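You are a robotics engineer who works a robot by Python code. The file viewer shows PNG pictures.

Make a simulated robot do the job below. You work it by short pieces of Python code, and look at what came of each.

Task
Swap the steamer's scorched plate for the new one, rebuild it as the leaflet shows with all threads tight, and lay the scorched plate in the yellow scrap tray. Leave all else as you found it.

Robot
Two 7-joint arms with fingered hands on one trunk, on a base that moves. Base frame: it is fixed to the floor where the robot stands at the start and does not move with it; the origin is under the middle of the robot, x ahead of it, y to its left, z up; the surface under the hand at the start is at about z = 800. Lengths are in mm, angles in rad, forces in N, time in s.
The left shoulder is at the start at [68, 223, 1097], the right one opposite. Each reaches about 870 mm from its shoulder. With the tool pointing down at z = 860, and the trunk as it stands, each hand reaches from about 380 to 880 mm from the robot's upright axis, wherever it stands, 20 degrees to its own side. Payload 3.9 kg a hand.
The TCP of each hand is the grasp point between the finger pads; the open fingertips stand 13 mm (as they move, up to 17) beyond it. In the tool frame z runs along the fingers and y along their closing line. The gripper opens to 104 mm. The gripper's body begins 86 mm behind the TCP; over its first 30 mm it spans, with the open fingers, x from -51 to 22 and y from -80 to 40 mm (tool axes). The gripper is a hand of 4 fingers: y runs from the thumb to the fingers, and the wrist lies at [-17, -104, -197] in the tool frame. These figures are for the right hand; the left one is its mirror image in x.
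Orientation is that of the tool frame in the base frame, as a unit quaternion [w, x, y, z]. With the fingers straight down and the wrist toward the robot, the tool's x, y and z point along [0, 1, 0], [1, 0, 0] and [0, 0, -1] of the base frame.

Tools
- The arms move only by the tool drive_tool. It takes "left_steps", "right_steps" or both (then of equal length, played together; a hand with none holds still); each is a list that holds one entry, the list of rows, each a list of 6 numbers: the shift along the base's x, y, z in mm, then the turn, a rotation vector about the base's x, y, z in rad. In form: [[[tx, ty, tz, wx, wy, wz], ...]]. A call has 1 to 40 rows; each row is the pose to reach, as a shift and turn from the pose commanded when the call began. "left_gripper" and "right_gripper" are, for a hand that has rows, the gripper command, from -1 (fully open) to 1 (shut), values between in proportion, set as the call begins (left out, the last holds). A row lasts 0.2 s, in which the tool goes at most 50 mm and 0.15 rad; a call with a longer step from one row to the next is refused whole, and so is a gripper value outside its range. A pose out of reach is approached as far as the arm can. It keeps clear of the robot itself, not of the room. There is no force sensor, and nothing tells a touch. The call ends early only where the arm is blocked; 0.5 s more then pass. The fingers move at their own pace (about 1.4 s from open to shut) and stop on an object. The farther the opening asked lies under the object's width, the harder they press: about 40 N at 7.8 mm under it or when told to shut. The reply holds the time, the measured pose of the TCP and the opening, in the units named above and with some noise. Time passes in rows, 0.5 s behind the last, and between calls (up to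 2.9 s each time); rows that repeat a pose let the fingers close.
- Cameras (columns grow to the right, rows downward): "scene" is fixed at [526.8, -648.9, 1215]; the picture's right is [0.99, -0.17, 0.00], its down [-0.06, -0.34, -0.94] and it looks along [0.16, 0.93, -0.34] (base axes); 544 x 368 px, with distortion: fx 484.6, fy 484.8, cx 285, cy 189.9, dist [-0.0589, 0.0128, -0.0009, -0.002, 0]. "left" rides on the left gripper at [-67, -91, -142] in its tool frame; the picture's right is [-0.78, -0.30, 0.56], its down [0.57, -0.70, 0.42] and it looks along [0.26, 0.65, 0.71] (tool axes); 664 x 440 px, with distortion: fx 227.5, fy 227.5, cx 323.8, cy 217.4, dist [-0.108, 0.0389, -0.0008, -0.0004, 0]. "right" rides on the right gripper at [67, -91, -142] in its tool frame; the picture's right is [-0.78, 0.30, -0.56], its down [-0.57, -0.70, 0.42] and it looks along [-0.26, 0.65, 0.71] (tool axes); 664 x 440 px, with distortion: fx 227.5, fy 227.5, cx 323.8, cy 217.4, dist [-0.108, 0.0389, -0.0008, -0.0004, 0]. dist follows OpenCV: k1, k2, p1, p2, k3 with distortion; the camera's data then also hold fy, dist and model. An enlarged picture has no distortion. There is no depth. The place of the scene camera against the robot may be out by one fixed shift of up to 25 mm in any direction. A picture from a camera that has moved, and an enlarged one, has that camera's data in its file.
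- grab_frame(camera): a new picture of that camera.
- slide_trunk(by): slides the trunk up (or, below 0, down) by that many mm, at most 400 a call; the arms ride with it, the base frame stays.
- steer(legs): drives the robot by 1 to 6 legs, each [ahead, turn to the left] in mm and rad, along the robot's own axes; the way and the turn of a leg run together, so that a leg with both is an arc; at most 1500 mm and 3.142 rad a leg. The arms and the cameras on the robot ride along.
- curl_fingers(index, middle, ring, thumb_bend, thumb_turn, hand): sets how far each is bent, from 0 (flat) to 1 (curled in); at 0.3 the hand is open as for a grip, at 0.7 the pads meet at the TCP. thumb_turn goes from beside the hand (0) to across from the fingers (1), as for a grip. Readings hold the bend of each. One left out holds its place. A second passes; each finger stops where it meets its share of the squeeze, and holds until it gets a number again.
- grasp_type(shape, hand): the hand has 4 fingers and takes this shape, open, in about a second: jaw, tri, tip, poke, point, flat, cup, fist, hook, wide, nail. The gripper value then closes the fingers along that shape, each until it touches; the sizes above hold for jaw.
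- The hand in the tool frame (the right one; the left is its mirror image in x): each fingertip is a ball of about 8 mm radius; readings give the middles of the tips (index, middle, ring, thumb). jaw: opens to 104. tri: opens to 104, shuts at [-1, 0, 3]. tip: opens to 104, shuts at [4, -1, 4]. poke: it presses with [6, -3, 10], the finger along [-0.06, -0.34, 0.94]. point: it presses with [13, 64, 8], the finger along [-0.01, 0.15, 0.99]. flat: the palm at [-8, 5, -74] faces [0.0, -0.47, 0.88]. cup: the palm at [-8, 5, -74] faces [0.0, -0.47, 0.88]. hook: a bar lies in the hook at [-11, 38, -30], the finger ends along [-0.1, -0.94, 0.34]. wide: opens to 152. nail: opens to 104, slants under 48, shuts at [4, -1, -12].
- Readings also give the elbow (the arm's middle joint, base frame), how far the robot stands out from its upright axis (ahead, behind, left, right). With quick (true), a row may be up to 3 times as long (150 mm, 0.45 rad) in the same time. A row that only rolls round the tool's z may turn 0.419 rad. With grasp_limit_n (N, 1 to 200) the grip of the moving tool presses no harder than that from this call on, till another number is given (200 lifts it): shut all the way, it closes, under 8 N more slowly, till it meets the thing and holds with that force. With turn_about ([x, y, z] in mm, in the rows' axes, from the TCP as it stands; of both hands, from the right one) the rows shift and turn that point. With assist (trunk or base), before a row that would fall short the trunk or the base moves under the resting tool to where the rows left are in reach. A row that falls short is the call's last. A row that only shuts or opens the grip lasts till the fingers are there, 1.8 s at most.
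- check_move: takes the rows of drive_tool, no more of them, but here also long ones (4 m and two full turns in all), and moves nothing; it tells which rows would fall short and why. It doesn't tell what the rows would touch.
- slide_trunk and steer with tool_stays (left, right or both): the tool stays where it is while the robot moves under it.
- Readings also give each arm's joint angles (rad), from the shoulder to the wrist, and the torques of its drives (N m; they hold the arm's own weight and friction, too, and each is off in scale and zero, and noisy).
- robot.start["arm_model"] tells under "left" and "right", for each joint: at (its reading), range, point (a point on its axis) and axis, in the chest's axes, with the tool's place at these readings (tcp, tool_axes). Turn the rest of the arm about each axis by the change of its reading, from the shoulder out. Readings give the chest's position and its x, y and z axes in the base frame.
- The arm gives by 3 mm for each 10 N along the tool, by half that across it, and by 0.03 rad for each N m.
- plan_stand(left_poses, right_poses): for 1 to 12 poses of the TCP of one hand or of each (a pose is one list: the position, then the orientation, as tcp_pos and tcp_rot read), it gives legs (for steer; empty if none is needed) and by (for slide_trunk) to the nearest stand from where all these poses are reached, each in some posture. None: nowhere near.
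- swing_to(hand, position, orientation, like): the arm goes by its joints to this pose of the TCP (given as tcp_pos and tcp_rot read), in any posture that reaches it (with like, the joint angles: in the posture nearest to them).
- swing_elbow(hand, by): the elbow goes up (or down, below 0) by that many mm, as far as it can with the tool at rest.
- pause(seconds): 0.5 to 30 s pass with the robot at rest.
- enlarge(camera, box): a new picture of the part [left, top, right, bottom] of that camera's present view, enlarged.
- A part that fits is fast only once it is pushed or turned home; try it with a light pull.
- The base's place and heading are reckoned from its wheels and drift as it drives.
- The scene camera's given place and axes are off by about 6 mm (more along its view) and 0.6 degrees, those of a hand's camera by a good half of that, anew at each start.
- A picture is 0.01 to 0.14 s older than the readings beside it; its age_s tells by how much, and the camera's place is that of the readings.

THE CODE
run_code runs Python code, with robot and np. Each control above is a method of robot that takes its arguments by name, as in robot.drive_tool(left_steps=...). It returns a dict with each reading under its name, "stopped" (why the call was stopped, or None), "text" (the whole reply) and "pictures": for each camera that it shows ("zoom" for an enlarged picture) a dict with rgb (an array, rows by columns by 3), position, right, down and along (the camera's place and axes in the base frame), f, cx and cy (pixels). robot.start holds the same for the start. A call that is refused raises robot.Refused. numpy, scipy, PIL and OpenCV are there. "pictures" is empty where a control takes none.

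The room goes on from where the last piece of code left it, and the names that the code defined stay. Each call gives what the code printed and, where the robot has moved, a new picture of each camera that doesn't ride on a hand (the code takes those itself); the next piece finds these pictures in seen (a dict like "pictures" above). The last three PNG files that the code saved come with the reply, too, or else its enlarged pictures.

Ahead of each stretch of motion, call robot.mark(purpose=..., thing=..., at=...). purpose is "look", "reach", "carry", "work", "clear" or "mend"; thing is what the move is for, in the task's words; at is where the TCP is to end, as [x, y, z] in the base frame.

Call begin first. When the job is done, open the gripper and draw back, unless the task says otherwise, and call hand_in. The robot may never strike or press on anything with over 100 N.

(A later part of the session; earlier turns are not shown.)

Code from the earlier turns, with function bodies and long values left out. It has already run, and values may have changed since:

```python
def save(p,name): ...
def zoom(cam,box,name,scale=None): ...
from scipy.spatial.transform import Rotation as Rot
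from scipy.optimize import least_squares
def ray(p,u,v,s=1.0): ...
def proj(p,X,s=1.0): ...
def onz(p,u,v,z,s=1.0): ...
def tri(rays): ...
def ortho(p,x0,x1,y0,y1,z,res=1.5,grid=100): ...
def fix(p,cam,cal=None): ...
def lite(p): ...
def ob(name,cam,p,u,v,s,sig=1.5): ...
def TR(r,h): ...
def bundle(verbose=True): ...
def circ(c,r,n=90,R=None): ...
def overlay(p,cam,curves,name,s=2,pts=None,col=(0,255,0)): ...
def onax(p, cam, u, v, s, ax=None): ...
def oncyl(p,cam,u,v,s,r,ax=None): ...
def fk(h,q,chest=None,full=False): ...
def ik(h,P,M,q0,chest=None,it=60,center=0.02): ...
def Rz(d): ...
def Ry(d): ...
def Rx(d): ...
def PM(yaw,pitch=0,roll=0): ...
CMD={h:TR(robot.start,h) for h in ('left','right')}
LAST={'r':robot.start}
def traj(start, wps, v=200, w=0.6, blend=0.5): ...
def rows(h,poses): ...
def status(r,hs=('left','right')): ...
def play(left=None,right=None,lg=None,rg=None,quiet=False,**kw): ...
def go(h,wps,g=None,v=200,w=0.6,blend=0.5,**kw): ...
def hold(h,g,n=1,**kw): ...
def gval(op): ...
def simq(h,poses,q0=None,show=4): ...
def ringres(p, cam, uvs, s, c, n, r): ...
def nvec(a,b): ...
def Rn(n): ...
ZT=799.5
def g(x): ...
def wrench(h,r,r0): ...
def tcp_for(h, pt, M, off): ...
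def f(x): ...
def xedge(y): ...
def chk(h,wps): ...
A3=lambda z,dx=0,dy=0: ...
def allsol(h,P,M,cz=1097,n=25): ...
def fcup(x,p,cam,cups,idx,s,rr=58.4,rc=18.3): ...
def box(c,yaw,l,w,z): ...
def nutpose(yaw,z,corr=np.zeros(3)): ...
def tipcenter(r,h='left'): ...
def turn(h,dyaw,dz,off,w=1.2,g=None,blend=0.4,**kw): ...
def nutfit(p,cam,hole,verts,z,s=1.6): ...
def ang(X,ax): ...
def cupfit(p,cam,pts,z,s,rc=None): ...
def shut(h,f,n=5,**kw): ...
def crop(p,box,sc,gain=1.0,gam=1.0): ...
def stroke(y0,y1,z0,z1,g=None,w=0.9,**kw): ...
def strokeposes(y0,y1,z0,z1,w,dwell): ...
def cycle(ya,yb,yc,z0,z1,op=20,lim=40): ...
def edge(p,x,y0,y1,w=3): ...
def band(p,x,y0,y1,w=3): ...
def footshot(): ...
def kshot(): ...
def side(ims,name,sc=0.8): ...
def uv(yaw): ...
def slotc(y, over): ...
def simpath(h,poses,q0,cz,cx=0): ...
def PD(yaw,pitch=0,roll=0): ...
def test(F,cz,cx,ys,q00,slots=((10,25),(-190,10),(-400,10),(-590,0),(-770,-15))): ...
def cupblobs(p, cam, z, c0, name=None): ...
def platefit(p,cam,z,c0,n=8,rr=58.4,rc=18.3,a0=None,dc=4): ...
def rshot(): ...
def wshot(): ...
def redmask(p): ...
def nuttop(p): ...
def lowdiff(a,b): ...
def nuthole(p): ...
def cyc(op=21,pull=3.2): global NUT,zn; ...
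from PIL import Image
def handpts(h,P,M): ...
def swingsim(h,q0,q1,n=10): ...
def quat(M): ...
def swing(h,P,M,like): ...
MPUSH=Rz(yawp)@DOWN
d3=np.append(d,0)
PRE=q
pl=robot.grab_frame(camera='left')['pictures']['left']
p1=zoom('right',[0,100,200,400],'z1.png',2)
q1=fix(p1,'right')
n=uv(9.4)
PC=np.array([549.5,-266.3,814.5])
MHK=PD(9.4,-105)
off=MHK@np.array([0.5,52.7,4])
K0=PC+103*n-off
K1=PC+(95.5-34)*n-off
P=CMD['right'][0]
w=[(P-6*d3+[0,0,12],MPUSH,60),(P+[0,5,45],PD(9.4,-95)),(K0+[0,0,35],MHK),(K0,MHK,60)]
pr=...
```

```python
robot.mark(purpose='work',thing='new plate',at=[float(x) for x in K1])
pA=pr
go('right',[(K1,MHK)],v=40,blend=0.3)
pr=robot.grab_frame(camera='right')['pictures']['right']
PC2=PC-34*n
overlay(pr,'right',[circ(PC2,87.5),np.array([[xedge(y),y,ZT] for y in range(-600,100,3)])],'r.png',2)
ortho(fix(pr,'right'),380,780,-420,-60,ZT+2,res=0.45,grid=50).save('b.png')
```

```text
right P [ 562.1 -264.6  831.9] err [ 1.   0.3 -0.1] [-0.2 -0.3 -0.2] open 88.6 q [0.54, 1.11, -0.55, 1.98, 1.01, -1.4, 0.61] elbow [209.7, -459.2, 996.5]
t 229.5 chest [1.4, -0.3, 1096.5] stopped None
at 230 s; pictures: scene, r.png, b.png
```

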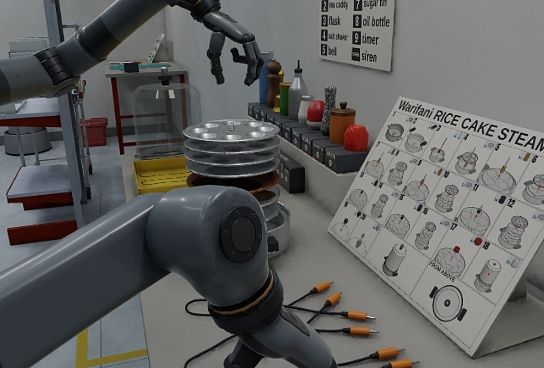

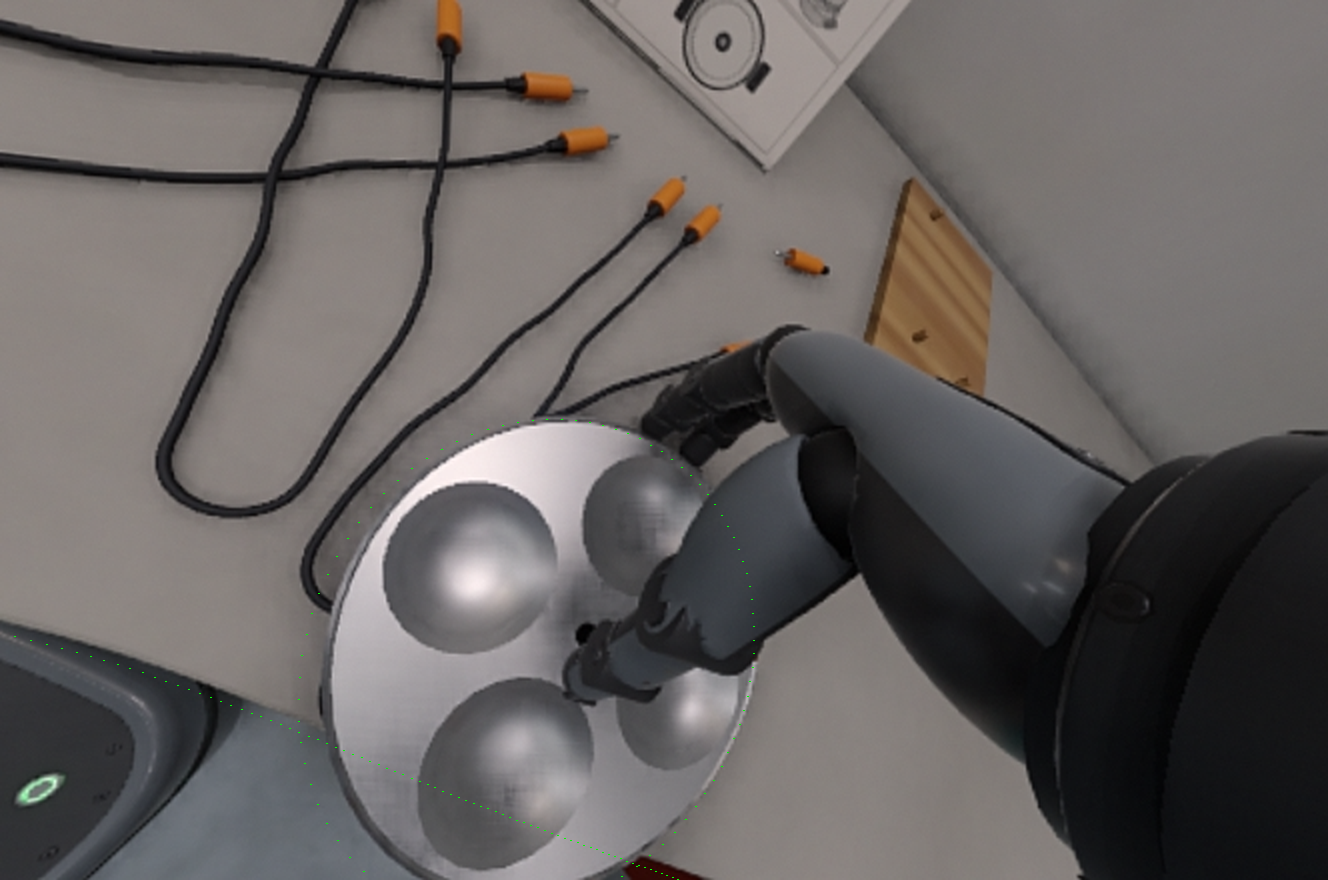

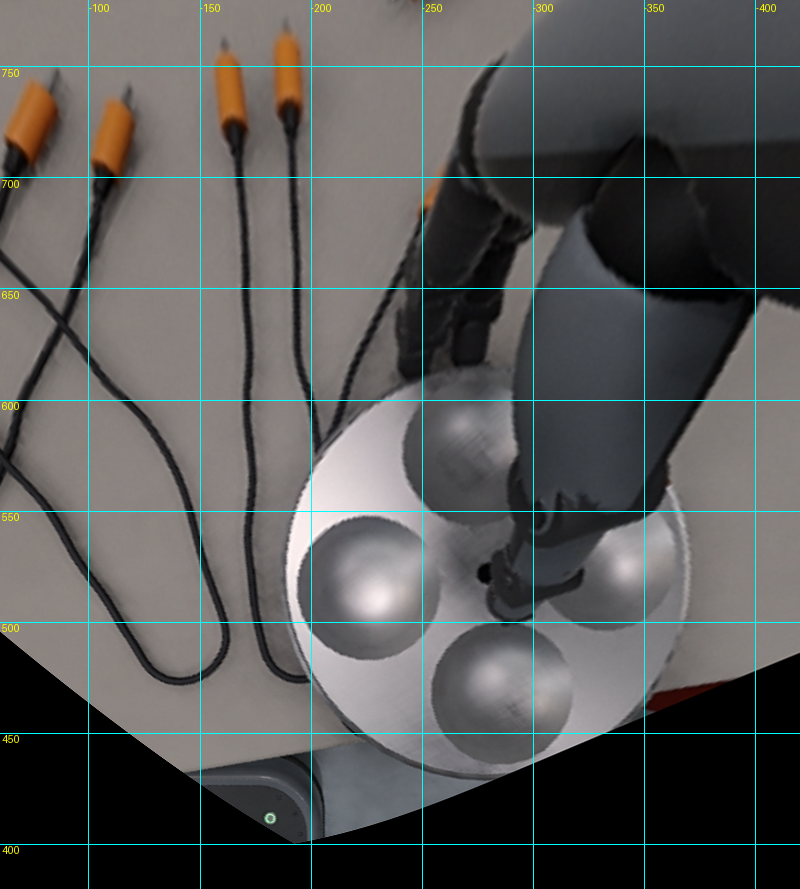

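```python
pz=zoom('right',[150,200,390,440],'z.png',2)
for z in (ZT+12,ZT+14,ZT+16):
    print(z,onz(fix(pr,'right'),586,634,z,2).round(1),[cupfit(pr,'right',c,z,2).round(1) for c in ([(383,575),(475,481),(557,560),(462,653),(410,508),(532,625)],[(418,790),(545,678),(594,750),(480,869),(455,712),(560,828)],[(332,660),(370,550),(460,450),(560,420),(660,440),(755,690),(700,800),(420,880),(350,785)])])
n=uv(9.4); PC2=np.array([518,-277,812.])
for yaw in (-5,5,10):
    G=PC2-81*n
    for seed in ([0,0.2,-0.8,1.9,0.5,0.6,-0.6],[-0.4,0.3,0,1.9,1.2,0.9,-1.2],[-0.38,-0.23,0.64,1.85,2.41,-1.19,-2.07],[0,0.5,0,1.9,-0.5,0.9,0.5]):
        q,e,a=ik('right',G,PD(yaw),seed); print(yaw,q.round(2),round(e,1),round(a,2),fk('right',q,None,True)[2][3].round(0))
```

```text
1.70 times; it has an f, cx and cy of its own (441, 664, 3)
811.5 [ 521.2 -275.2  811.5] [array([ 515.2, -224.8,   30.7]), array([ 470.8, -281.7,   30.1]), array([ 522.1, -276.8,   87.6])]
813.5 [ 521.  -274.4  813.5] [array([ 515. , -224.6,   30.4]), array([ 471.1, -280.8,   29.7]), array([ 521.9, -276. ,   86.6])]
815.5 [ 520.8 -273.6  815.5] [array([ 514.9, -224.3,   30. ]), array([ 471.5, -280. ,   29.4]), array([ 521.7, -275.2,   85.7])]
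-5 [-0.56  0.46 -0.37  1.94  0.61  1.04 -0.47] 0.0 0.0 [ -70. -331.  864.]
-5 [-0.54  0.53 -0.41  1.95  0.69  1.08 -0.53] 0.0 0.0 [ -64. -351.  870.]
-5 [-0.54 -0.36  0.43  1.94  2.55 -1.04 -2.44] 0.0 0.0 [ -39. -127.  843.]
-5 [-0.6   0.12 -0.19  1.86  0.18  0.95 -0.16] 0.0 0.0 [ -76. -242.  844.]
5 [-0.53  0.59 -0.38  1.9   0.59  1.07 -0.3 ] 0.0 0.0 [ -60. -367.  878.]
5 [-0.52  0.65 -0.42  1.91  0.65  1.1  -0.34] 0.0 0.0 [ -54. -381.  884.]
5 [-0.49 -0.29  0.49  1.92  2.47 -1.11 -2.24] 0.0 0.0 [ -33. -150.  834.]
5 [-0.57  0.19 -0.14  1.81  0.07  0.98  0.08] 0.0 0.0 [ -71. -264.  843.]
10 [-0.51  0.66 -0.39  1.88  0.58  1.09 -0.21] 0.0 0.0 [ -52. -384.  885.]
10 [-0.5   0.7  -0.42  1.89  0.63  1.11 -0.25] 0.0 0.0 [ -47. -394.  891.]
10 [-0.46 -0.25  0.53  1.9   2.43 -1.15 -2.14] 0.0 0.0 [ -28. -160.  829.]
10 [-0.55  0.24 -0.13  1.78  0.03  1.01  0.18] 0.0 0.0 [ -66. -278.  844.]
at 230 s; pictures: z.png
```

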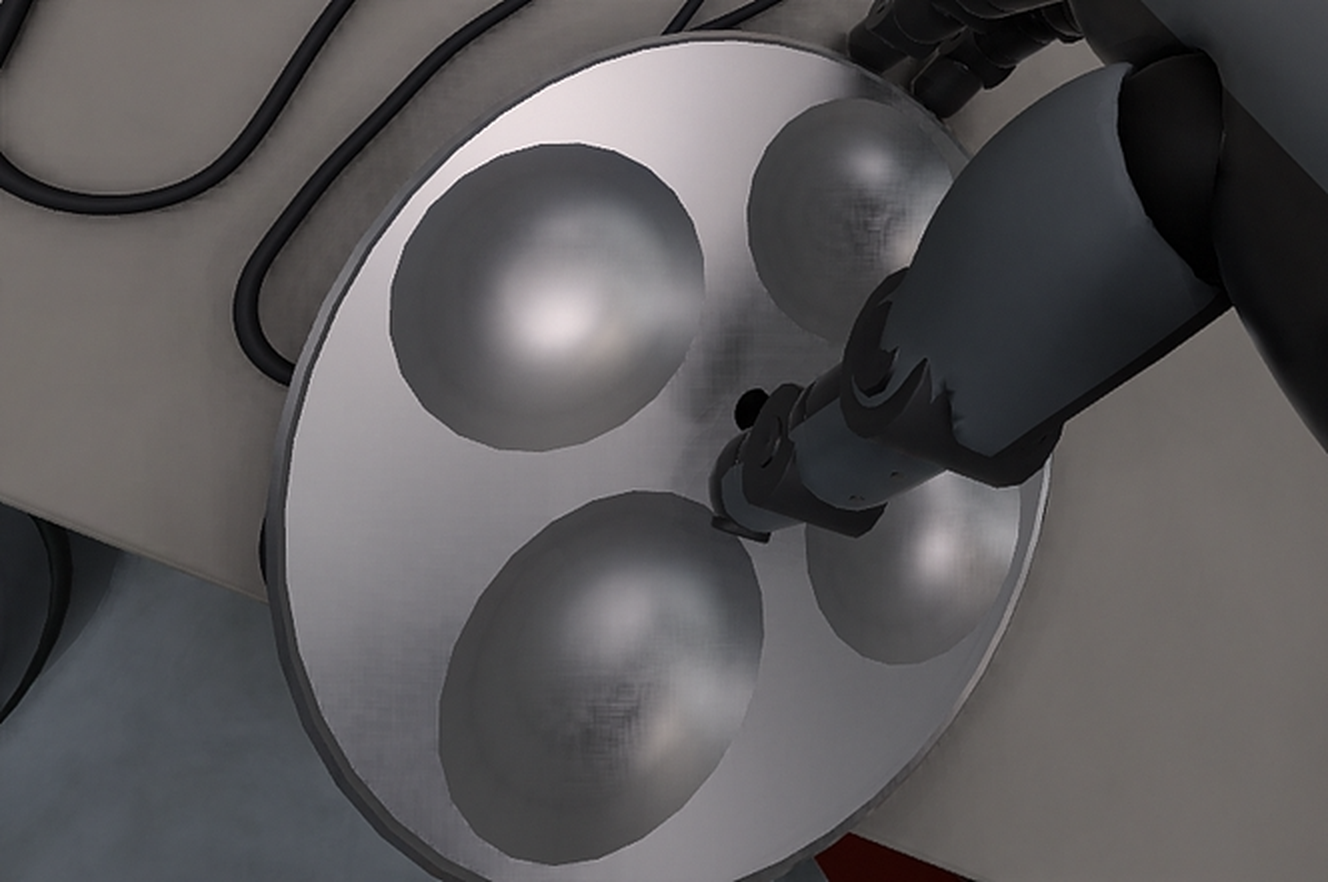

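```python
K2=K1-12*n
robot.mark(purpose='work',thing='new plate',at=[float(x) for x in K2])
go('right',[(K2,MHK)],v=40,blend=0.2)
pr=robot.grab_frame(camera='right')['pictures']['right']
pz=zoom('right',[150,200,390,440],'z.png',2)
print(platefit(pz,'right',813,np.array([509.5,-277.]),n=4,rr=50.3,rc=30,a0=7,dc=4))
YN=-13; PCN=np.array([509.5,-277,812.]); G=PCN-80*uv(YN); PRE0=G-32*uv(YN)
w=[(K2+[10,0,30],MHK,100),(np.array([590,-270,900.]),PD(4,-80)),(np.array([635,-272,935.]),PD(-4,-30)),(np.array([535,-270,900.]),PD(-10,0)),(PRE0+[10,0,45],PD(YN)),(PRE0,PD(YN),100)]
chk('right',w)
t=traj(CMD['right'],w,v=200,w=0.7); print(len(t))
Q=simq('right',t,show=2)
for P,M in t[::2]:
    Hh=handpts('right',P,M); print(P.round(0),'cam',Hh[7].round(0),'wrist',Hh[9].round(0))
```

```text
right P [ 548.7 -266.9  831.9] err [-0.5 -0.  -0.1] [-0.2 -0.3 -0.2] open 88.6 q [0.5, 1.13, -0.52, 2.02, 1.02, -1.39, 0.63] elbow [199.8, -469.0, 998.3]
t 230.5 chest [1.5, -0.3, 1096.5] stopped None
1.70 times; it has an f, cx and cy of its own (441, 664, 3)
(array([ 506.84, -281.07,    8.34]), np.float64(3.935426505600644))
every row is in reach
24
0 [ 551. -267.  836.] [ 0.51  1.14 -0.53  2.02  1.03 -1.39  0.63] err 0.0 0.00 elb [ 203. -468. 1002.]
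2 [ 561. -267.  861.] [ 0.54  1.17 -0.52  2.04  1.05 -1.38  0.65] err 0.0 0.00 elb [ 206. -471. 1014.]
4 [ 579. -269.  886.] [ 0.44  1.23 -0.46  2.13  0.87 -1.21  0.76] err 0.0 0.00 elb [ 183. -482. 1016.]
6 [ 595. -270.  904.] [ 0.29  1.22 -0.4   2.2   0.54 -1.03  0.91] err 0.0 0.00 elb [ 156. -486. 1000.]
8 [ 609. -271.  915.] [ 0.14  1.09 -0.37  2.18  0.11 -0.88  1.05] err 0.0 0.00 elb [ 132. -473.  959.]
10 [ 622. -271.  925.] [ 0.04  0.85 -0.33  2.09 -0.37 -0.7   1.17] err 0.0 0.00 elb [ 111. -434.  900.]
12 [ 623. -272.  930.] [-0.07  0.45 -0.17  1.94 -1.   -0.36  1.37] err 0.0 0.00 elb [  80. -344.  832.]
14 [ 581. -271.  916.] [-0.19  0.6  -0.19  1.88 -1.89 -0.57  2.35] err 0.0 0.00 elb [  44. -381.  854.]
16 [ 527. -268.  897.] [-0.24  0.72 -0.35  1.83 -2.03 -1.    2.49] err 0.0 0.00 elb [  31. -406.  874.]
18 [ 458. -259.  873.] [-0.35  0.8  -0.49  1.88 -2.04 -1.23  2.45] err 0.0 0.00 elb [   1. -419.  893.]
20 [ 411. -252.  844.] [-0.39  0.84 -0.61  1.86 -2.05 -1.41  2.44] err 0.0 0.00 elb [ -10. -425.  903.]
22 [ 401. -252.  816.] [-0.34  0.85 -0.7   1.77 -2.04 -1.5   2.46] err 0.0 0.00 elb [   1. -425.  899.]
23 [ 400. -252.  812.] [-0.32  0.86 -0.73  1.75 -2.03 -1.52  2.46] err 0.0 0.00 elb [   6. -427.  899.]
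[ 551. -267.  836.] cam [ 470. -194. 1009.] wrist [ 461. -299. 1065.]
[ 561. -267.  861.] cam [ 473. -194. 1031.] wrist [ 459. -300. 1085.]
[ 579. -269.  886.] cam [ 458. -195. 1034.] wrist [ 429. -301. 1081.]
[ 595. -270.  904.] cam [ 444. -193. 1018.] wrist [ 398. -297. 1053.]
[ 609. -271.  915.] cam [ 436. -187.  986.] wrist [ 379. -289. 1007.]
[ 622. -271.  925.] cam [ 441. -180.  949.] wrist [ 376. -280.  954.]
[ 623. -272.  930.] cam [ 445. -173.  906.] wrist [ 377. -270.  894.]
[ 581. -271.  916.] cam [ 421. -165.  845.] wrist [ 354. -260.  818.]
[ 527. -268.  897.] cam [ 390. -158.  792.] wrist [ 325. -250.  754.]
[ 458. -259.  873.] cam [ 329. -145.  763.] wrist [ 262. -235.  723.]
[ 411. -252.  844.] cam [ 283. -136.  734.] wrist [ 215. -225.  694.]
[ 401. -252.  816.] cam [ 274. -135.  706.] wrist [ 206. -224.  666.]
at 231 s; pictures: scene, z.png
```

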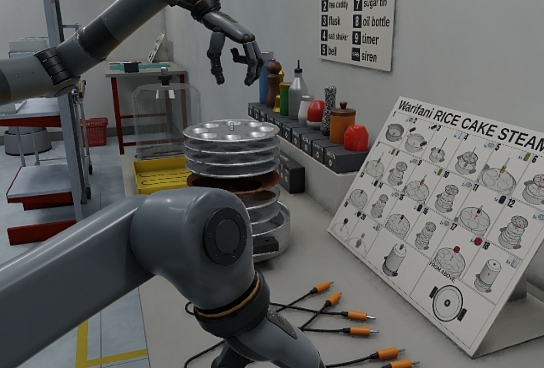

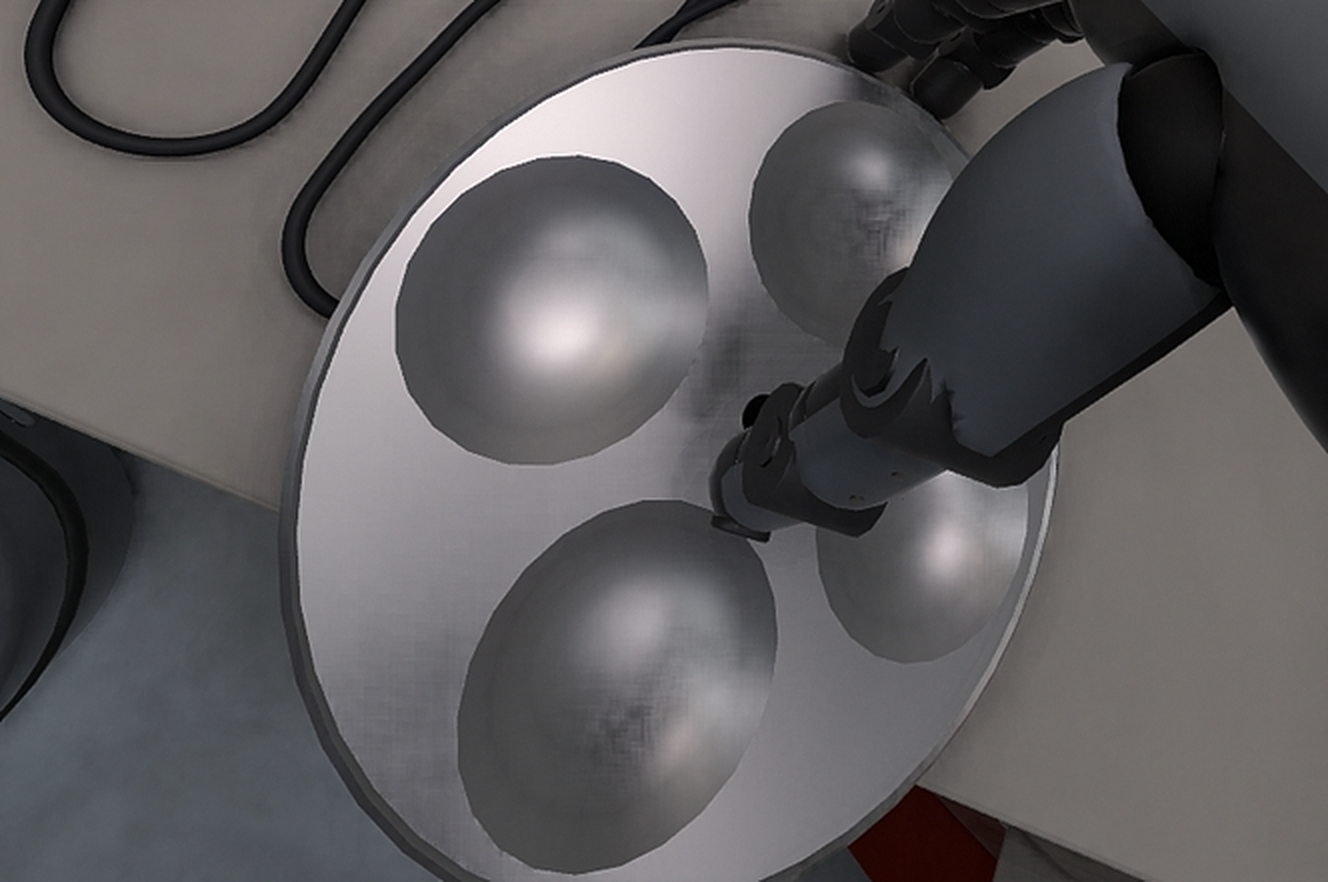

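```python
PCN=np.array([507,-281,812.]); YN=-13; G=PCN-80*uv(YN); PRE0=G-32*uv(YN)
SA=(np.array([575,-268,900.]),PD(6,-90)); SB=(PRE0+[15,0,60],PD(YN))
qa=simq('right',traj(CMD['right'],[(K2+[10,0,30],MHK,100),SA]),show=0)[-1]
for seed in ([-0.56,0.46,-0.37,1.94,0.61,1.04,-0.47],[-0.5,0.8,-0.5,1.94,1.0,1.2,-0.6]):
    qb,e,a=ik('right',*SB,seed); print(qa.round(2),qb.round(2),e)
    swingsim('right',qa,qb)
```

```text
[ 0.46  1.25 -0.44  2.14  0.93 -1.24  0.76] [-0.71  0.33 -0.43  2.21  0.59  0.94 -0.72] 2.1268859807002749e-13
0.0 [ 574. -268.  900.] lo [ 426. -326.  887.] hi [ 653. -195. 1098.] elb [ 183. -484. 1026.]
0.1 [ 571. -222.  862.] lo [ 420. -305.  849.] hi [ 654. -181. 1046.] elb [ 170. -476.  991.]
0.2 [ 563. -180.  836.] lo [ 406. -305.  821.] hi [ 643. -138.  997.] elb [ 150. -467.  958.]
0.3 [ 553. -146.  822.] lo [ 381. -302.  797.] hi [ 626. -107.  952.] elb [ 125. -454.  929.]
0.4 [ 542. -123.  819.] lo [ 357. -294.  783.] hi [605. -87. 911.] elb [  96. -439.  904.]
0.5 [ 532. -113.  824.] lo [ 336. -284.  779.] hi [588. -82. 912.] elb [  63. -420.  884.]
0.6 [ 520. -118.  834.] lo [ 319. -271.  782.] hi [568. -93. 924.] elb [  27. -399.  869.]
0.7 [ 505. -137.  846.] lo [ 301. -258.  775.] hi [ 542. -118.  934.] elb [  -9. -375.  861.]
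0.8 [ 485. -169.  857.] lo [ 274. -257.  752.] hi [ 507. -134.  941.] elb [ -45. -349.  860.]
0.9 [ 455. -210.  866.] lo [ 246. -267.  734.] hi [ 468. -132.  945.] elb [ -80. -320.  864.]
1.0 [ 413. -256.  872.] lo [ 217. -292.  722.] hi [ 426. -139.  947.] elb [-111. -289.  874.]
[ 0.46  1.25 -0.44  2.14  0.93 -1.24  0.76] [-0.63  0.57 -0.52  2.25  0.84  1.08 -0.9 ] 5.240704272917405e-13
0.0 [ 574. -268.  900.] lo [ 426. -326.  887.] hi [ 653. -195. 1098.] elb [ 183. -484. 1026.]
0.1 [ 569. -222.  863.] lo [ 420. -307.  850.] hi [ 653. -180. 1047.] elb [ 169. -479.  997.]
0.2 [ 560. -181.  838.] lo [ 402. -310.  823.] hi [ 641. -135. 1000.] elb [ 151. -473.  970.]
0.3 [ 548. -146.  825.] lo [ 377. -308.  799.] hi [ 621. -104.  955.] elb [ 129. -465.  946.]
0.4 [ 536. -122.  823.] lo [ 353. -301.  786.] hi [599. -83. 915.] elb [ 103. -455.  925.]
0.5 [ 525. -110.  829.] lo [ 332. -291.  783.] hi [580. -76. 920.] elb [  74. -443.  907.]
0.6 [ 513. -113.  840.] lo [ 315. -279.  788.] hi [560. -85. 933.] elb [  43. -429.  894.]
0.7 [ 500. -131.  853.] lo [ 303. -265.  777.] hi [ 535. -110.  943.] elb [  10. -413.  885.]
0.8 [ 481. -164.  863.] lo [ 277. -257.  753.] hi [ 502. -138.  949.] elb [ -23. -395.  881.]
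0.9 [ 453. -207.  870.] lo [ 247. -267.  735.] hi [ 466. -134.  950.] elb [ -57. -375.  881.]
1.0 [ 413. -256.  872.] lo [ 217. -292.  722.] hi [ 426. -139.  947.] elb [ -88. -353.  887.]
at 231 s; pictures: none, as the robot has not moved
```

```python
SA=(np.array([580,-268,975.]),PD(6,-80)); SB=(np.array([565,-272,950.]),PD(YN))
qa=simq('right',traj(CMD['right'],[(K2+[10,0,30],MHK,100),SA]),show=0)[-1]
for seed in ([-0.3,0.3,-0.43,1.94,0.61,0.7,-0.6],):
    qb,e,a=ik('right',*SB,seed); print(qa.round(2),qb.round(2),e)
    swingsim('right',qa,qb)
w2=[(np.array([500,-268,895.]),PD(YN)),(PRE0+[10,0,40],PD(YN)),(PRE0,PD(YN),100)]
_=simq('right',traj(SB,w2),q0=qb,show=2)
```

```text
[ 0.43  1.32 -0.29  2.23  0.92 -1.2   0.8 ] [-0.26  0.06 -0.18  2.12  0.67  0.47 -0.81] 2.3437142008433856e-13
0.0 [ 578. -268.  975.] lo [ 399. -328.  963.] hi [ 647. -197. 1151.] elb [ 171. -493. 1045.]
0.1 [ 587. -227.  956.] lo [ 406. -311.  939.] hi [ 657. -188. 1117.] elb [ 170. -482. 1006.]
0.2 [ 593. -191.  946.] lo [ 411. -312.  921.] hi [ 659. -151. 1082.] elb [ 165. -468.  969.]
0.3 [ 598. -163.  943.] lo [ 409. -311.  909.] hi [ 660. -127. 1048.] elb [ 155. -449.  934.]
0.4 [ 602. -146.  946.] lo [ 405. -306.  904.] hi [ 659. -112. 1038.] elb [ 141. -427.  902.]
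0.5 [ 605. -140.  953.] lo [ 404. -298.  903.] hi [ 655. -109. 1047.] elb [ 123. -401.  874.]
0.6 [ 607. -146.  960.] lo [ 407. -288.  906.] hi [ 647. -120. 1054.] elb [ 104. -373.  850.]
0.7 [ 606. -164.  966.] lo [ 403. -277.  878.] hi [ 635. -144. 1056.] elb [  83. -341.  832.]
0.8 [ 600. -193.  967.] lo [ 394. -277.  849.] hi [ 617. -153. 1052.] elb [  61. -308.  819.]
0.9 [ 587. -230.  962.] lo [ 383. -286.  823.] hi [ 600. -151. 1041.] elb [  40. -272.  812.]
1.0 [ 565. -272.  950.] lo [ 369. -308.  800.] hi [ 578. -155. 1025.] elb [  21. -235.  811.]
0 [ 559. -272.  945.] [-0.29  0.07 -0.19  2.13  0.67  0.49 -0.8 ] err 0.0 0.00 elb [  14. -238.  812.]
2 [ 516. -269.  910.] [-0.43  0.15 -0.27  2.14  0.62  0.64 -0.74] err 0.0 0.00 elb [ -29. -254.  824.]
4 [ 455. -262.  874.] [-0.6   0.23 -0.36  2.15  0.56  0.83 -0.68] err 0.0 0.00 elb [ -80. -267.  849.]
6 [ 409. -256.  842.] [-0.7   0.28 -0.43  2.1   0.51  1.   -0.64] err 0.0 0.00 elb [-108. -276.  869.]
8 [ 399. -256.  816.] [-0.69  0.3  -0.45  2.02  0.51  1.08 -0.63] err 0.0 0.00 elb [-105. -282.  868.]
9 [ 398. -256.  812.] [-0.68  0.31 -0.46  2.01  0.52  1.1  -0.63] err 0.0 0.00 elb [-104. -283.  868.]
at 231 s; pictures: none, as the robot has not moved
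```

```python
robot.mark(purpose='reach',thing='new plate',at=[float(x) for x in G])
go('right',[(K2+[10,0,30],MHK,100),SA],v=200)
pr=robot.grab_frame(camera='right')['pictures']['right']; PTOP=pr
ortho(fix(pr,'right'),380,800,-440,-60,ZT+2,res=0.45,grid=50).save('b.png')
print(platefit(pr,'right',813,np.array([507,-281.]),n=4,rr=50.3,rc=30,a0=8,dc=3))
qb2,e,a=ik('right',*SB,[-0.2,0.35,-0.35,2.1,0.9,0.6,-0.9],center=0); print(qb2.round(2))
try:
    swing('right',*SB,qb2)
    chk('right',w2+[(G,PD(YN))])
except robot.Refused as e: print(e)
```

```text
right P [ 578.8 -267.   974. ] err [-1.2  1.  -1. ] [-0.1  0.2  0.3] open 88.5 q [0.42, 1.26, -0.26, 2.22, 0.9, -1.24, 0.76] elbow [173.2, -490.4, 1031.6]
t 232.6 chest [-0.5, -1.3, 1097.9] stopped None
(array([ 508.  , -277.8 ,    8.26]), np.float64(4.257921157497202))
[-0.25  0.23 -0.22  2.16  0.97  0.55 -1.  ]
it found no way there; nothing moved
at 233 s; pictures: scene, b.png
```

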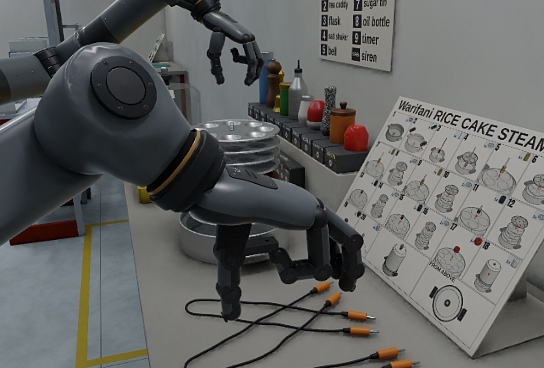

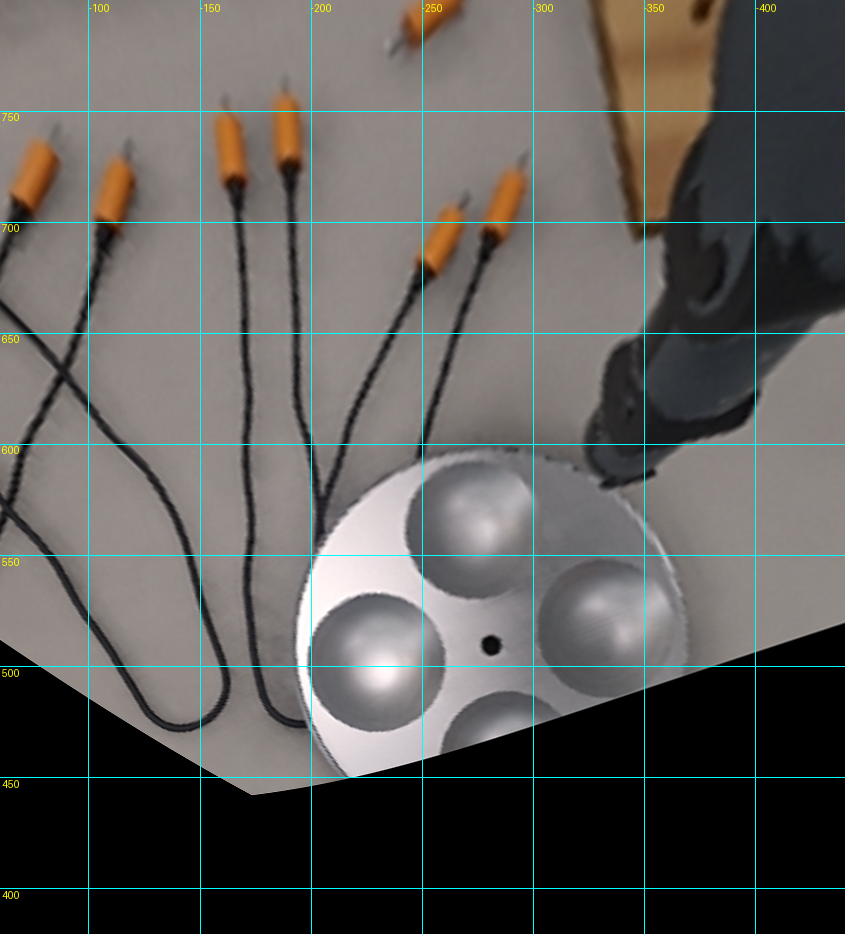

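```python
qa=np.array(LAST['r']['right_joint angles'])
def family(h,P,M,seed,j=1,vals=(0.2,0.4,0.6,0.8,1.0)):
    out=[]; q=np.array(seed,float)
    for v in vals:
        f=lambda x:np.r_[(fk(h,x)[0]-P)/300,Rot.from_matrix(fk(h,x)[1]@M.T).as_rotvec(),x[j]-v]
        s=least_squares(f,q); q=s.x; out.append(q.copy()); print(q.round(2),'%.3f'%np.sqrt(2*s.cost),fk(h,q,None,True)[2][3].round(0))
    return out
SB=(np.array([570,-285,940.]),PD(0))
F=family('right',*SB,qb2)
swingsim('right',qa,F[3])
print(robot.plan_stand(right_poses=[[*map(float,SB[0]),*quat(SB[1])],[*map(float,PRE0),*quat(PD(YN))],[*map(float,G),*quat(PD(YN))]]))
```

```text
[-0.24  0.2  -0.11  2.01  0.39  0.48 -0.25] 0.000 [  25. -277.  815.]
[-0.25  0.4  -0.18  2.07  0.78  0.53 -0.54] 0.000 [  23. -330.  831.]
[-0.23  0.6  -0.25  2.11  1.07  0.65 -0.72] 0.000 [  31. -380.  855.]
[-0.18  0.8  -0.34  2.12  1.28  0.81 -0.82] 0.000 [  47. -424.  888.]
[-0.1   1.   -0.47  2.13  1.45  0.99 -0.86] 0.000 [  72. -460.  928.]
0.0 [ 580. -268.  974.] lo [ 401. -328.  961.] hi [ 648. -198. 1150.] elb [ 175. -488. 1028.]
0.1 [ 586. -233.  954.] lo [ 408. -317.  938.] hi [ 657. -193. 1118.] elb [ 168. -484. 1010.]
0.2 [ 589. -203.  942.] lo [ 414. -325.  919.] hi [ 658. -160. 1085.] elb [ 160. -481.  993.]
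0.3 [ 591. -179.  937.] lo [ 406. -331.  906.] hi [ 655. -138. 1052.] elb [ 150. -476.  976.]
0.4 [ 593. -163.  938.] lo [ 401. -332.  898.] hi [ 652. -125. 1028.] elb [ 139. -471.  960.]
0.5 [ 595. -156.  942.] lo [ 399. -331.  895.] hi [ 647. -122. 1037.] elb [ 127. -465.  945.]
0.6 [ 596. -161.  949.] lo [ 399. -327.  896.] hi [ 641. -131. 1044.] elb [ 113. -458.  931.]
0.7 [ 597. -177.  954.] lo [ 402. -322.  880.] hi [ 631. -152. 1047.] elb [  98. -451.  918.]
0.8 [ 594. -204.  956.] lo [ 400. -315.  847.] hi [ 617. -185. 1043.] elb [  81. -443.  907.]
0.9 [ 586. -241.  952.] lo [ 388. -323.  818.] hi [ 598. -197. 1033.] elb [  65. -434.  897.]
1.0 [ 570. -285.  940.] lo [ 373. -336.  790.] hi [ 583. -200. 1015.] elb [  47. -424.  888.]
{'stopped': None, 'text': 'legs: []\nby: 0.0', 'legs': [], 'by': 0.0, 'pictures': {}}
at 233 s; pictures: scene
```

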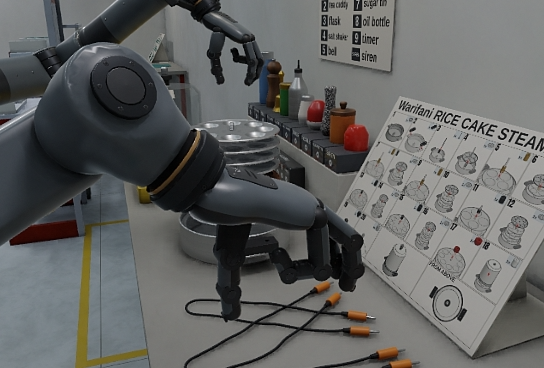

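```python
try:
    swing('right',*SB,F[3])
    PCN=np.array([507.6,-279.,812.]); G=PCN-80*uv(YN); PRE0=G-32*uv(YN)
    w2=[(np.array([500,-275,890.]),PD(-8)),(PRE0+[8,0,40],PD(YN)),(PRE0,PD(YN),100)]
    chk('right',w2+[(G,PD(YN))])
    _=simq('right',traj(CMD['right'],w2),show=2)
except robot.Refused as e: print(e)
```

```text
it found no way there; nothing moved
at 233 s; pictures: scene
```

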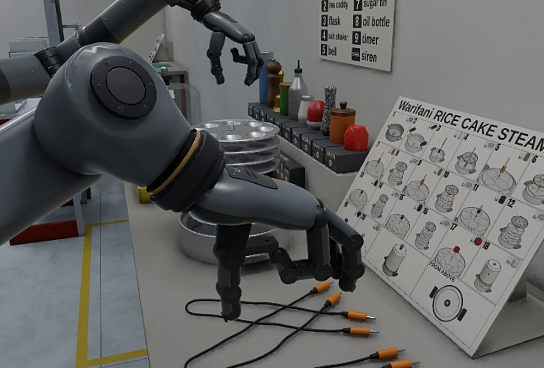

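```python
SB=(np.array([610,-285,1010.]),PD(0))
F=family('right',*SB,F[3],vals=(0.6,0.8,1.0))
swingsim('right',qa,F[1])
```

```text
[-0.08  0.6  -0.12  2.16  1.41  0.47 -0.98] 0.000 [  74. -384.  855.]
[-0.05  0.8  -0.21  2.17  1.56  0.64 -1.01] 0.000 [  84. -427.  890.]
[ 0.01  1.   -0.32  2.17  1.68  0.82 -1.  ] 0.000 [ 100. -461.  933.]
0.0 [ 580. -268.  974.] lo [ 401. -328.  961.] hi [ 648. -198. 1150.] elb [ 175. -488. 1028.]
0.1 [ 584. -231.  962.] lo [ 408. -316.  946.] hi [ 656. -190. 1126.] elb [ 171. -484. 1012.]
0.2 [ 587. -198.  958.] lo [ 411. -325.  935.] hi [ 656. -154. 1101.] elb [ 165. -480.  996.]
0.3 [ 590. -172.  961.] lo [ 405. -330.  930.] hi [ 653. -129. 1076.] elb [ 159. -476.  980.]
0.4 [ 593. -154.  971.] lo [ 402. -331.  931.] hi [ 651. -114. 1064.] elb [ 151. -470.  965.]
0.5 [ 598. -147.  985.] lo [ 404. -329.  937.] hi [ 648. -111. 1082.] elb [ 142. -465.  951.]
0.6 [ 603. -152. 1000.] lo [ 410. -325.  947.] hi [ 645. -120. 1097.] elb [ 132. -458.  937.]
0.7 [ 609. -169. 1013.] lo [ 419. -320.  932.] hi [ 641. -143. 1107.] elb [ 121. -451.  924.]
0.8 [ 614. -198. 1021.] lo [ 427. -314.  906.] hi [ 635. -177. 1109.] elb [ 109. -444.  912.]
0.9 [ 615. -238. 1021.] lo [ 421. -321.  882.] hi [ 628. -196. 1101.] elb [  97. -436.  900.]
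1.0 [ 610. -285. 1010.] lo [ 413. -336.  860.] hi [ 623. -200. 1085.] elb [  84. -427.  890.]
at 233 s; pictures: none, as the robot has not moved
```

```python
try:
    swing('right',*SB,F[1])
    PCN=np.array([507.6,-279.,812.]); G=PCN-80*uv(YN); PRE0=G-32*uv(YN)
    w2=[(np.array([510,-275,895.]),PD(-8)),(PRE0+[8,0,40],PD(YN)),(PRE0,PD(YN),100)]
    chk('right',w2+[(G,PD(YN))])
    _=simq('right',traj(CMD['right'],w2),show=2)
except robot.Refused as e: print(e)
```

```text
it found no way there; nothing moved
at 233 s; pictures: scene
```

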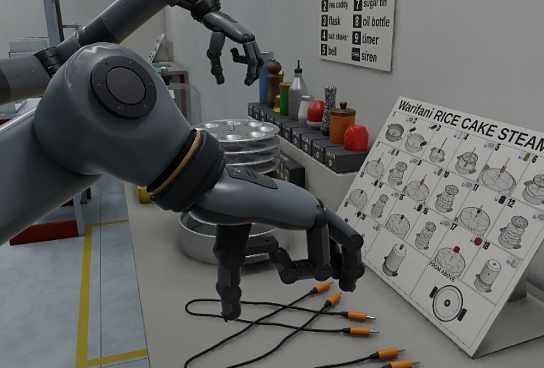

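```python
def fkposes(h,q0,q1,ts):
    ch=LAST['r']['chest position']; P0,M0=fk(h,q0,ch); Pc,Mc=CMD[h]; dP=Pc-P0; dM=M0.T@Mc
    out=[]
    for t in ts:
        P,M=fk(h,np.array(q0)*(1-t)+np.array(q1)*t,ch); out.append((P+dP,M@dM))
    return out
SB=(np.array([585,-285,965.]),PD(0))
qT=family('right',*SB,F[2],vals=(1.0,))[0]
qa=np.array(LAST['r']['right_joint angles'])
ps_=fkposes('right',qa,qT,np.linspace(0,0.42,9)[1:])
print([p[0].round(0) for p in ps_])
if chk('right',ps_):
    play(right=ps_,rg=gval(26),grasp_limit_n=40)
    print((qa*0.58+qT*0.42).round(2))
```

```text
[-0.06  1.   -0.41  2.15  1.52  0.92 -0.91] 0.000 [  81. -460.  930.]
[array([ 583., -248.,  965.]), array([ 585., -230.,  957.]), array([ 586., -212.,  952.]), array([ 587., -196.,  949.]), array([ 588., -181.,  947.]), array([ 589., -169.,  948.]), array([ 589., -159.,  950.]), array([ 590., -152.,  954.])]
every row is in reach
right P [ 590.8 -153.1  953.7] err [ 0.4 -1.1 -0.2] [ 0.2 -0.1 -0.4] open 24.4 q [0.18, 1.05, -0.25, 2.2, 1.17, -0.42, 0.0] elbow [142.1, -469.0, 959.5]
t 234.6 chest [-0.5, -1.4, 1097.9] stopped None
[ 0.22  1.15 -0.32  2.19  1.16 -0.33  0.06]
at 235 s; pictures: scene
```

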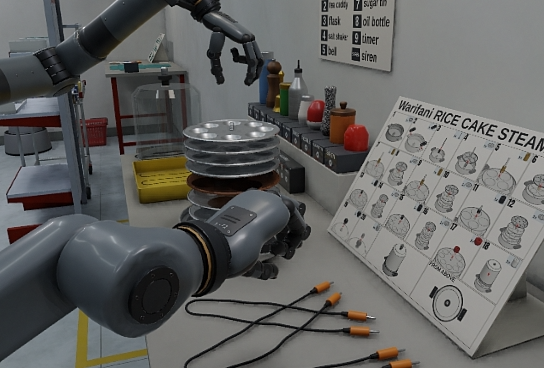

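```python
qa=np.array(LAST['r']['right_joint angles'])
qm=qa+np.array([-0.1,-0.03,-0.04,-0.02,0.08,0.8,-0.3])
ps_=fkposes('right',qa,qm,np.linspace(0,1,8)[1:])
print([p[0].round(0) for p in ps_],[handpts('right',*p).min(0).round(0) for p in ps_[-1:]])
if chk('right',ps_):
    play(right=ps_)
    print(qm.round(2))
```

```text
[array([ 595., -150.,  967.]), array([ 598., -149.,  980.]), array([ 600., -152.,  994.]), array([ 602., -156., 1007.]), array([ 603., -163., 1021.]), array([ 602., -173., 1033.]), array([ 600., -185., 1045.])] [array([ 419., -318.,  921.])]
every row is in reach
right P [ 599.6 -186.5 1045.5] err [-0.7 -1.7  0.6] [-0.1 -0.1  0.1] open 24.4 q [0.08, 1.0, -0.28, 2.17, 1.2, 0.36, -0.27] elbow [115.9, -461.8, 939.4]
t 236.5 chest [-0.5, -1.3, 1097.9] stopped None
[ 0.08  1.02 -0.29  2.18  1.25  0.38 -0.3 ]
at 236 s; pictures: scene
```

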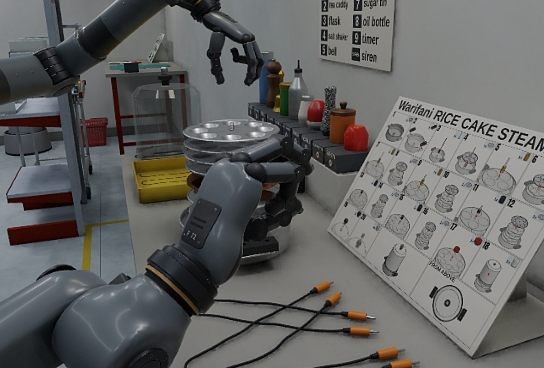

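```python
PCN=np.array([507.6,-279.,812.]); G=PCN-80*uv(YN); PRE0=G-30*uv(YN)
print(CMD['right'][1].round(2))
w2=[(np.array([560,-268,965.]),PD(2,2)),(np.array([480,-268,885.]),PD(-8)),(PRE0+[6,0,35],PD(YN)),(PRE0,PD(YN),100)]
chk('right',w2+[(G,PD(YN))])
t=traj(CMD['right'],w2)
_=simq('right',t,show=2)
for P,M in t[::2]:
    Hh=handpts('right',P,M); print(P.round(0),'cam',Hh[7].round(0),'wrist',Hh[9].round(0))
```

```text
[[-0.54  0.09  0.84]
 [ 0.84  0.09  0.53]
 [-0.03  0.99 -0.12]]
every row is in reach
0 [ 598. -189. 1041.] [ 0.05  0.95 -0.26  2.18  1.19  0.35 -0.31] err 0.0 0.00 elb [ 111. -455.  925.]
2 [ 585. -216. 1015.] [-0.09  0.77 -0.21  2.21  1.14  0.37 -0.49] err 0.0 0.00 elb [  73. -422.  885.]
4 [ 568. -250.  981.] [-0.21  0.61 -0.22  2.19  1.04  0.51 -0.64] err 0.0 0.00 elb [  36. -384.  857.]
6 [ 531. -268.  936.] [-0.34  0.51 -0.28  2.18  0.93  0.68 -0.72] err 0.0 0.00 elb [  -7. -356.  849.]
8 [ 472. -265.  885.] [-0.51  0.46 -0.38  2.17  0.8   0.87 -0.76] err 0.0 0.00 elb [ -57. -335.  859.]
10 [ 416. -256.  846.] [-0.63  0.44 -0.49  2.13  0.7   1.05 -0.77] err 0.0 0.00 elb [ -92. -323.  873.]
12 [ 401. -254.  816.] [-0.63  0.44 -0.52  2.04  0.67  1.15 -0.75] err 0.0 0.00 elb [ -92. -321.  872.]
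13 [ 400. -254.  812.] [-0.63  0.44 -0.53  2.02  0.67  1.16 -0.74] err 0.0 0.00 elb [ -91. -320.  871.]
[ 598. -189. 1041.] cam [ 418. -203.  946.] wrist [ 428. -317.  915.]
[ 585. -216. 1015.] cam [ 410. -196.  912.] wrist [ 401. -310.  878.]
[ 568. -250.  981.] cam [ 407. -190.  869.] wrist [ 376. -298.  831.]
[ 531. -268.  936.] cam [ 385. -179.  823.] wrist [ 337. -279.  782.]
[ 472. -265.  885.] cam [ 336. -160.  774.] wrist [ 275. -254.  734.]
[ 416. -256.  846.] cam [ 288. -141.  736.] wrist [ 220. -231.  696.]
[ 401. -254.  816.] cam [ 274. -138.  706.] wrist [ 205. -227.  666.]
at 236 s; pictures: scene
```

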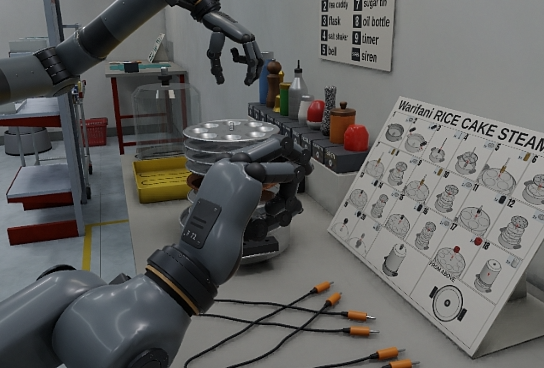

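```python
YN=-17; G=PCN-81*uv(YN); PRE0=G-32*uv(YN)
w2=[(np.array([560,-268,965.]),PD(2,2)),(np.array([475,-264,885.]),PD(-10)),(PRE0+[2,0,35],PD(YN)),(PRE0,PD(YN),100)]
if chk('right',w2+[(G,PD(YN))]):
    go('right',w2)
    pr=robot.grab_frame(camera='right')['pictures']['right']
    overlay(pr,'right',[circ(PCN,87.5,360),np.array([[xedge(y),y,ZT] for y in range(-600,100,3)])],'r.png',2)
    pz=zoom('right',[240,150,400,310],'z.png',1.5)
    print(LAST['r']['right_fingertips'])
```

```text
every row is in reach
right P [ 399.9 -245.4  812.3] err [0.4 0.6 0.3] [-0.1  0.1 -0.1] open 24.4 q [-0.58, 0.48, -0.6, 2.04, 0.76, 1.23, -0.89] elbow [-82.6, -329.1, 870.1]
t 239.5 chest [-0.1, -1.1, 1096.9] stopped None
2.68 times; it has an f, cx and cy of its own (441, 664, 3)
[[8.8, 21.3, 3.6], [-11.3, 20.4, 3.9], [-30.3, -6.6, -53.9], [-0.4, -20.4, 2.5]]
at 240 s; pictures: scene, r.png, z.png
```

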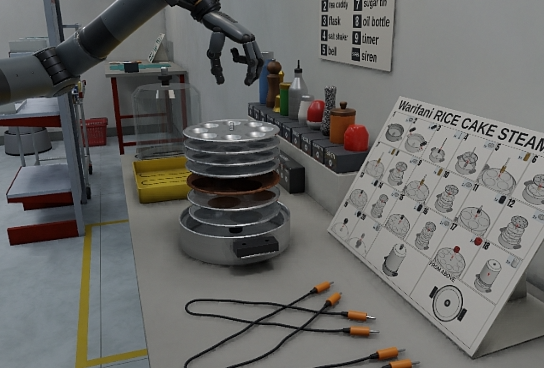

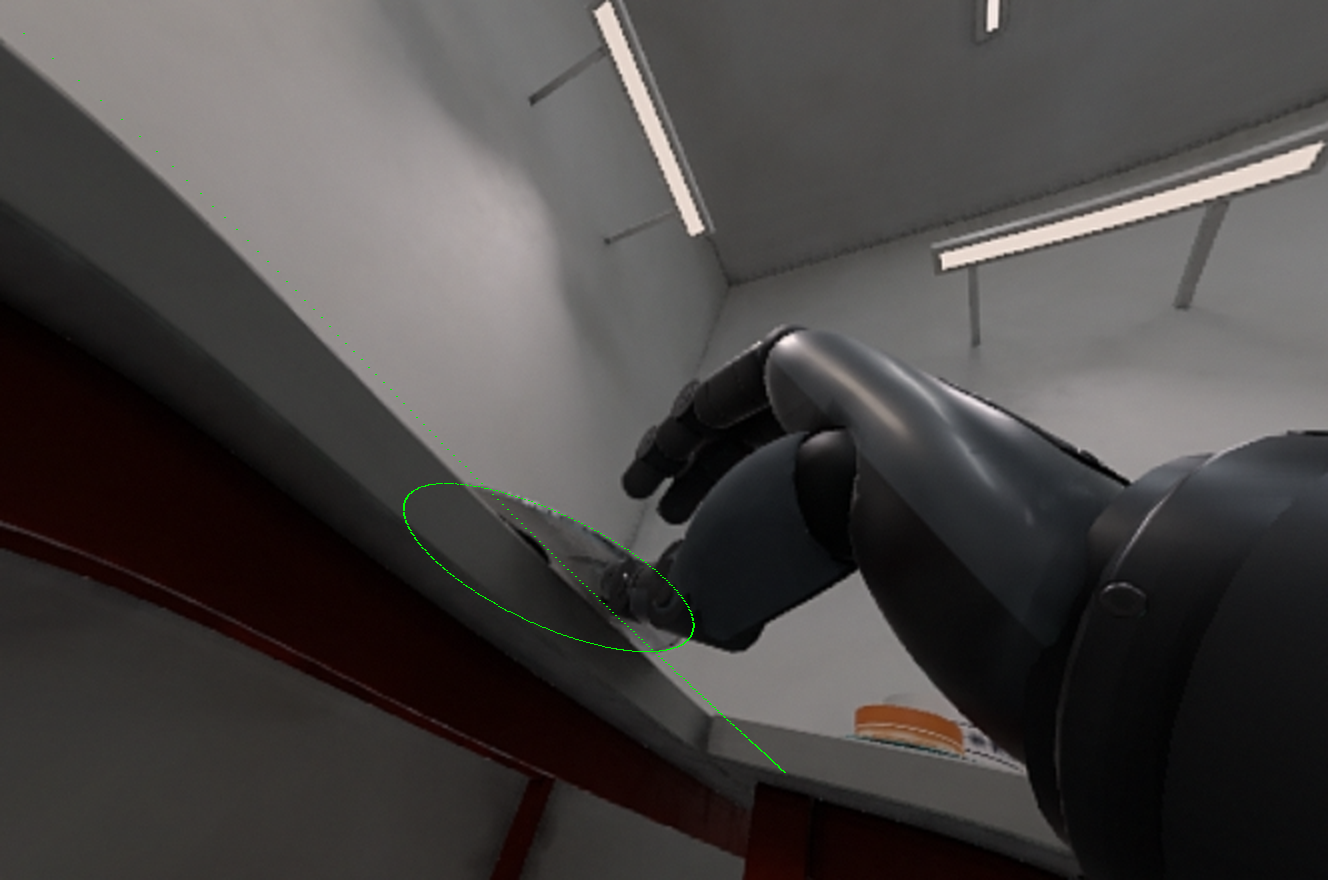

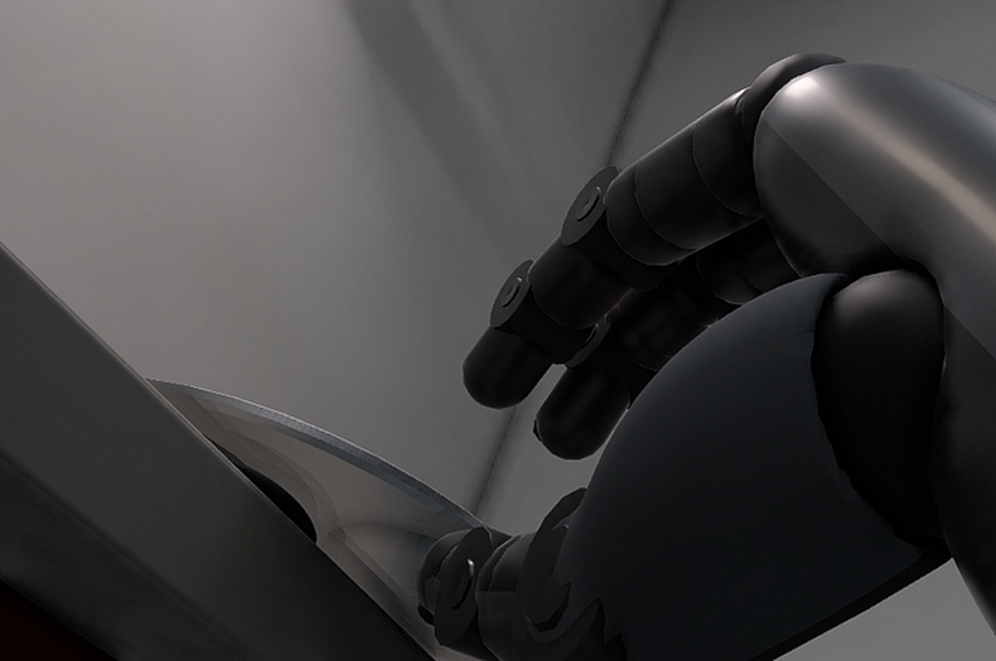

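```python
G[2]=811.3
go('right',[(G,PD(YN))],v=60,blend=0.3)
pz0=zoom('right',[240,150,400,310],'z0.png',1.5)
r=shut('right',40,4)
status(r,['right'])
pz1=zoom('right',[240,150,400,310],'z1.png',1.5)
```

```text
right P [ 429.7 -255.7  811.6] err [-0.4 -0.4  0.3] [-0.   0.3  0. ] open 24.4 q [-0.52, 0.46, -0.56, 2.0, 0.8, 1.18, -0.88] elbow [-60.5, -329.9, 854.2]
t 240.8 chest [-0.1, -1.0, 1096.9] stopped None
2.68 times; it has an f, cx and cy of its own (441, 664, 3)
shut right 0.1 [[6.6, 6.1, 4.4], [-11.0, 8.0, 2.9], [-29.8, -7.3, -61.6], [-1.5, -5.2, 1.9]] t 242.9
right P [ 429.9 -255.5  812.1] err [-0.2 -0.2  0.8] [-0.1  0.   0.2] open 0.1 q [-0.51, 0.46, -0.56, 2.0, 0.8, 1.18, -0.88] elbow [-60.2, -328.2, 857.6]
t 242.9 chest [-0.2, -0.8, 1096.9] stopped None
2.68 times; it has an f, cx and cy of its own (441, 664, 3)
at 243 s; pictures: scene, z0.png, z1.png
```

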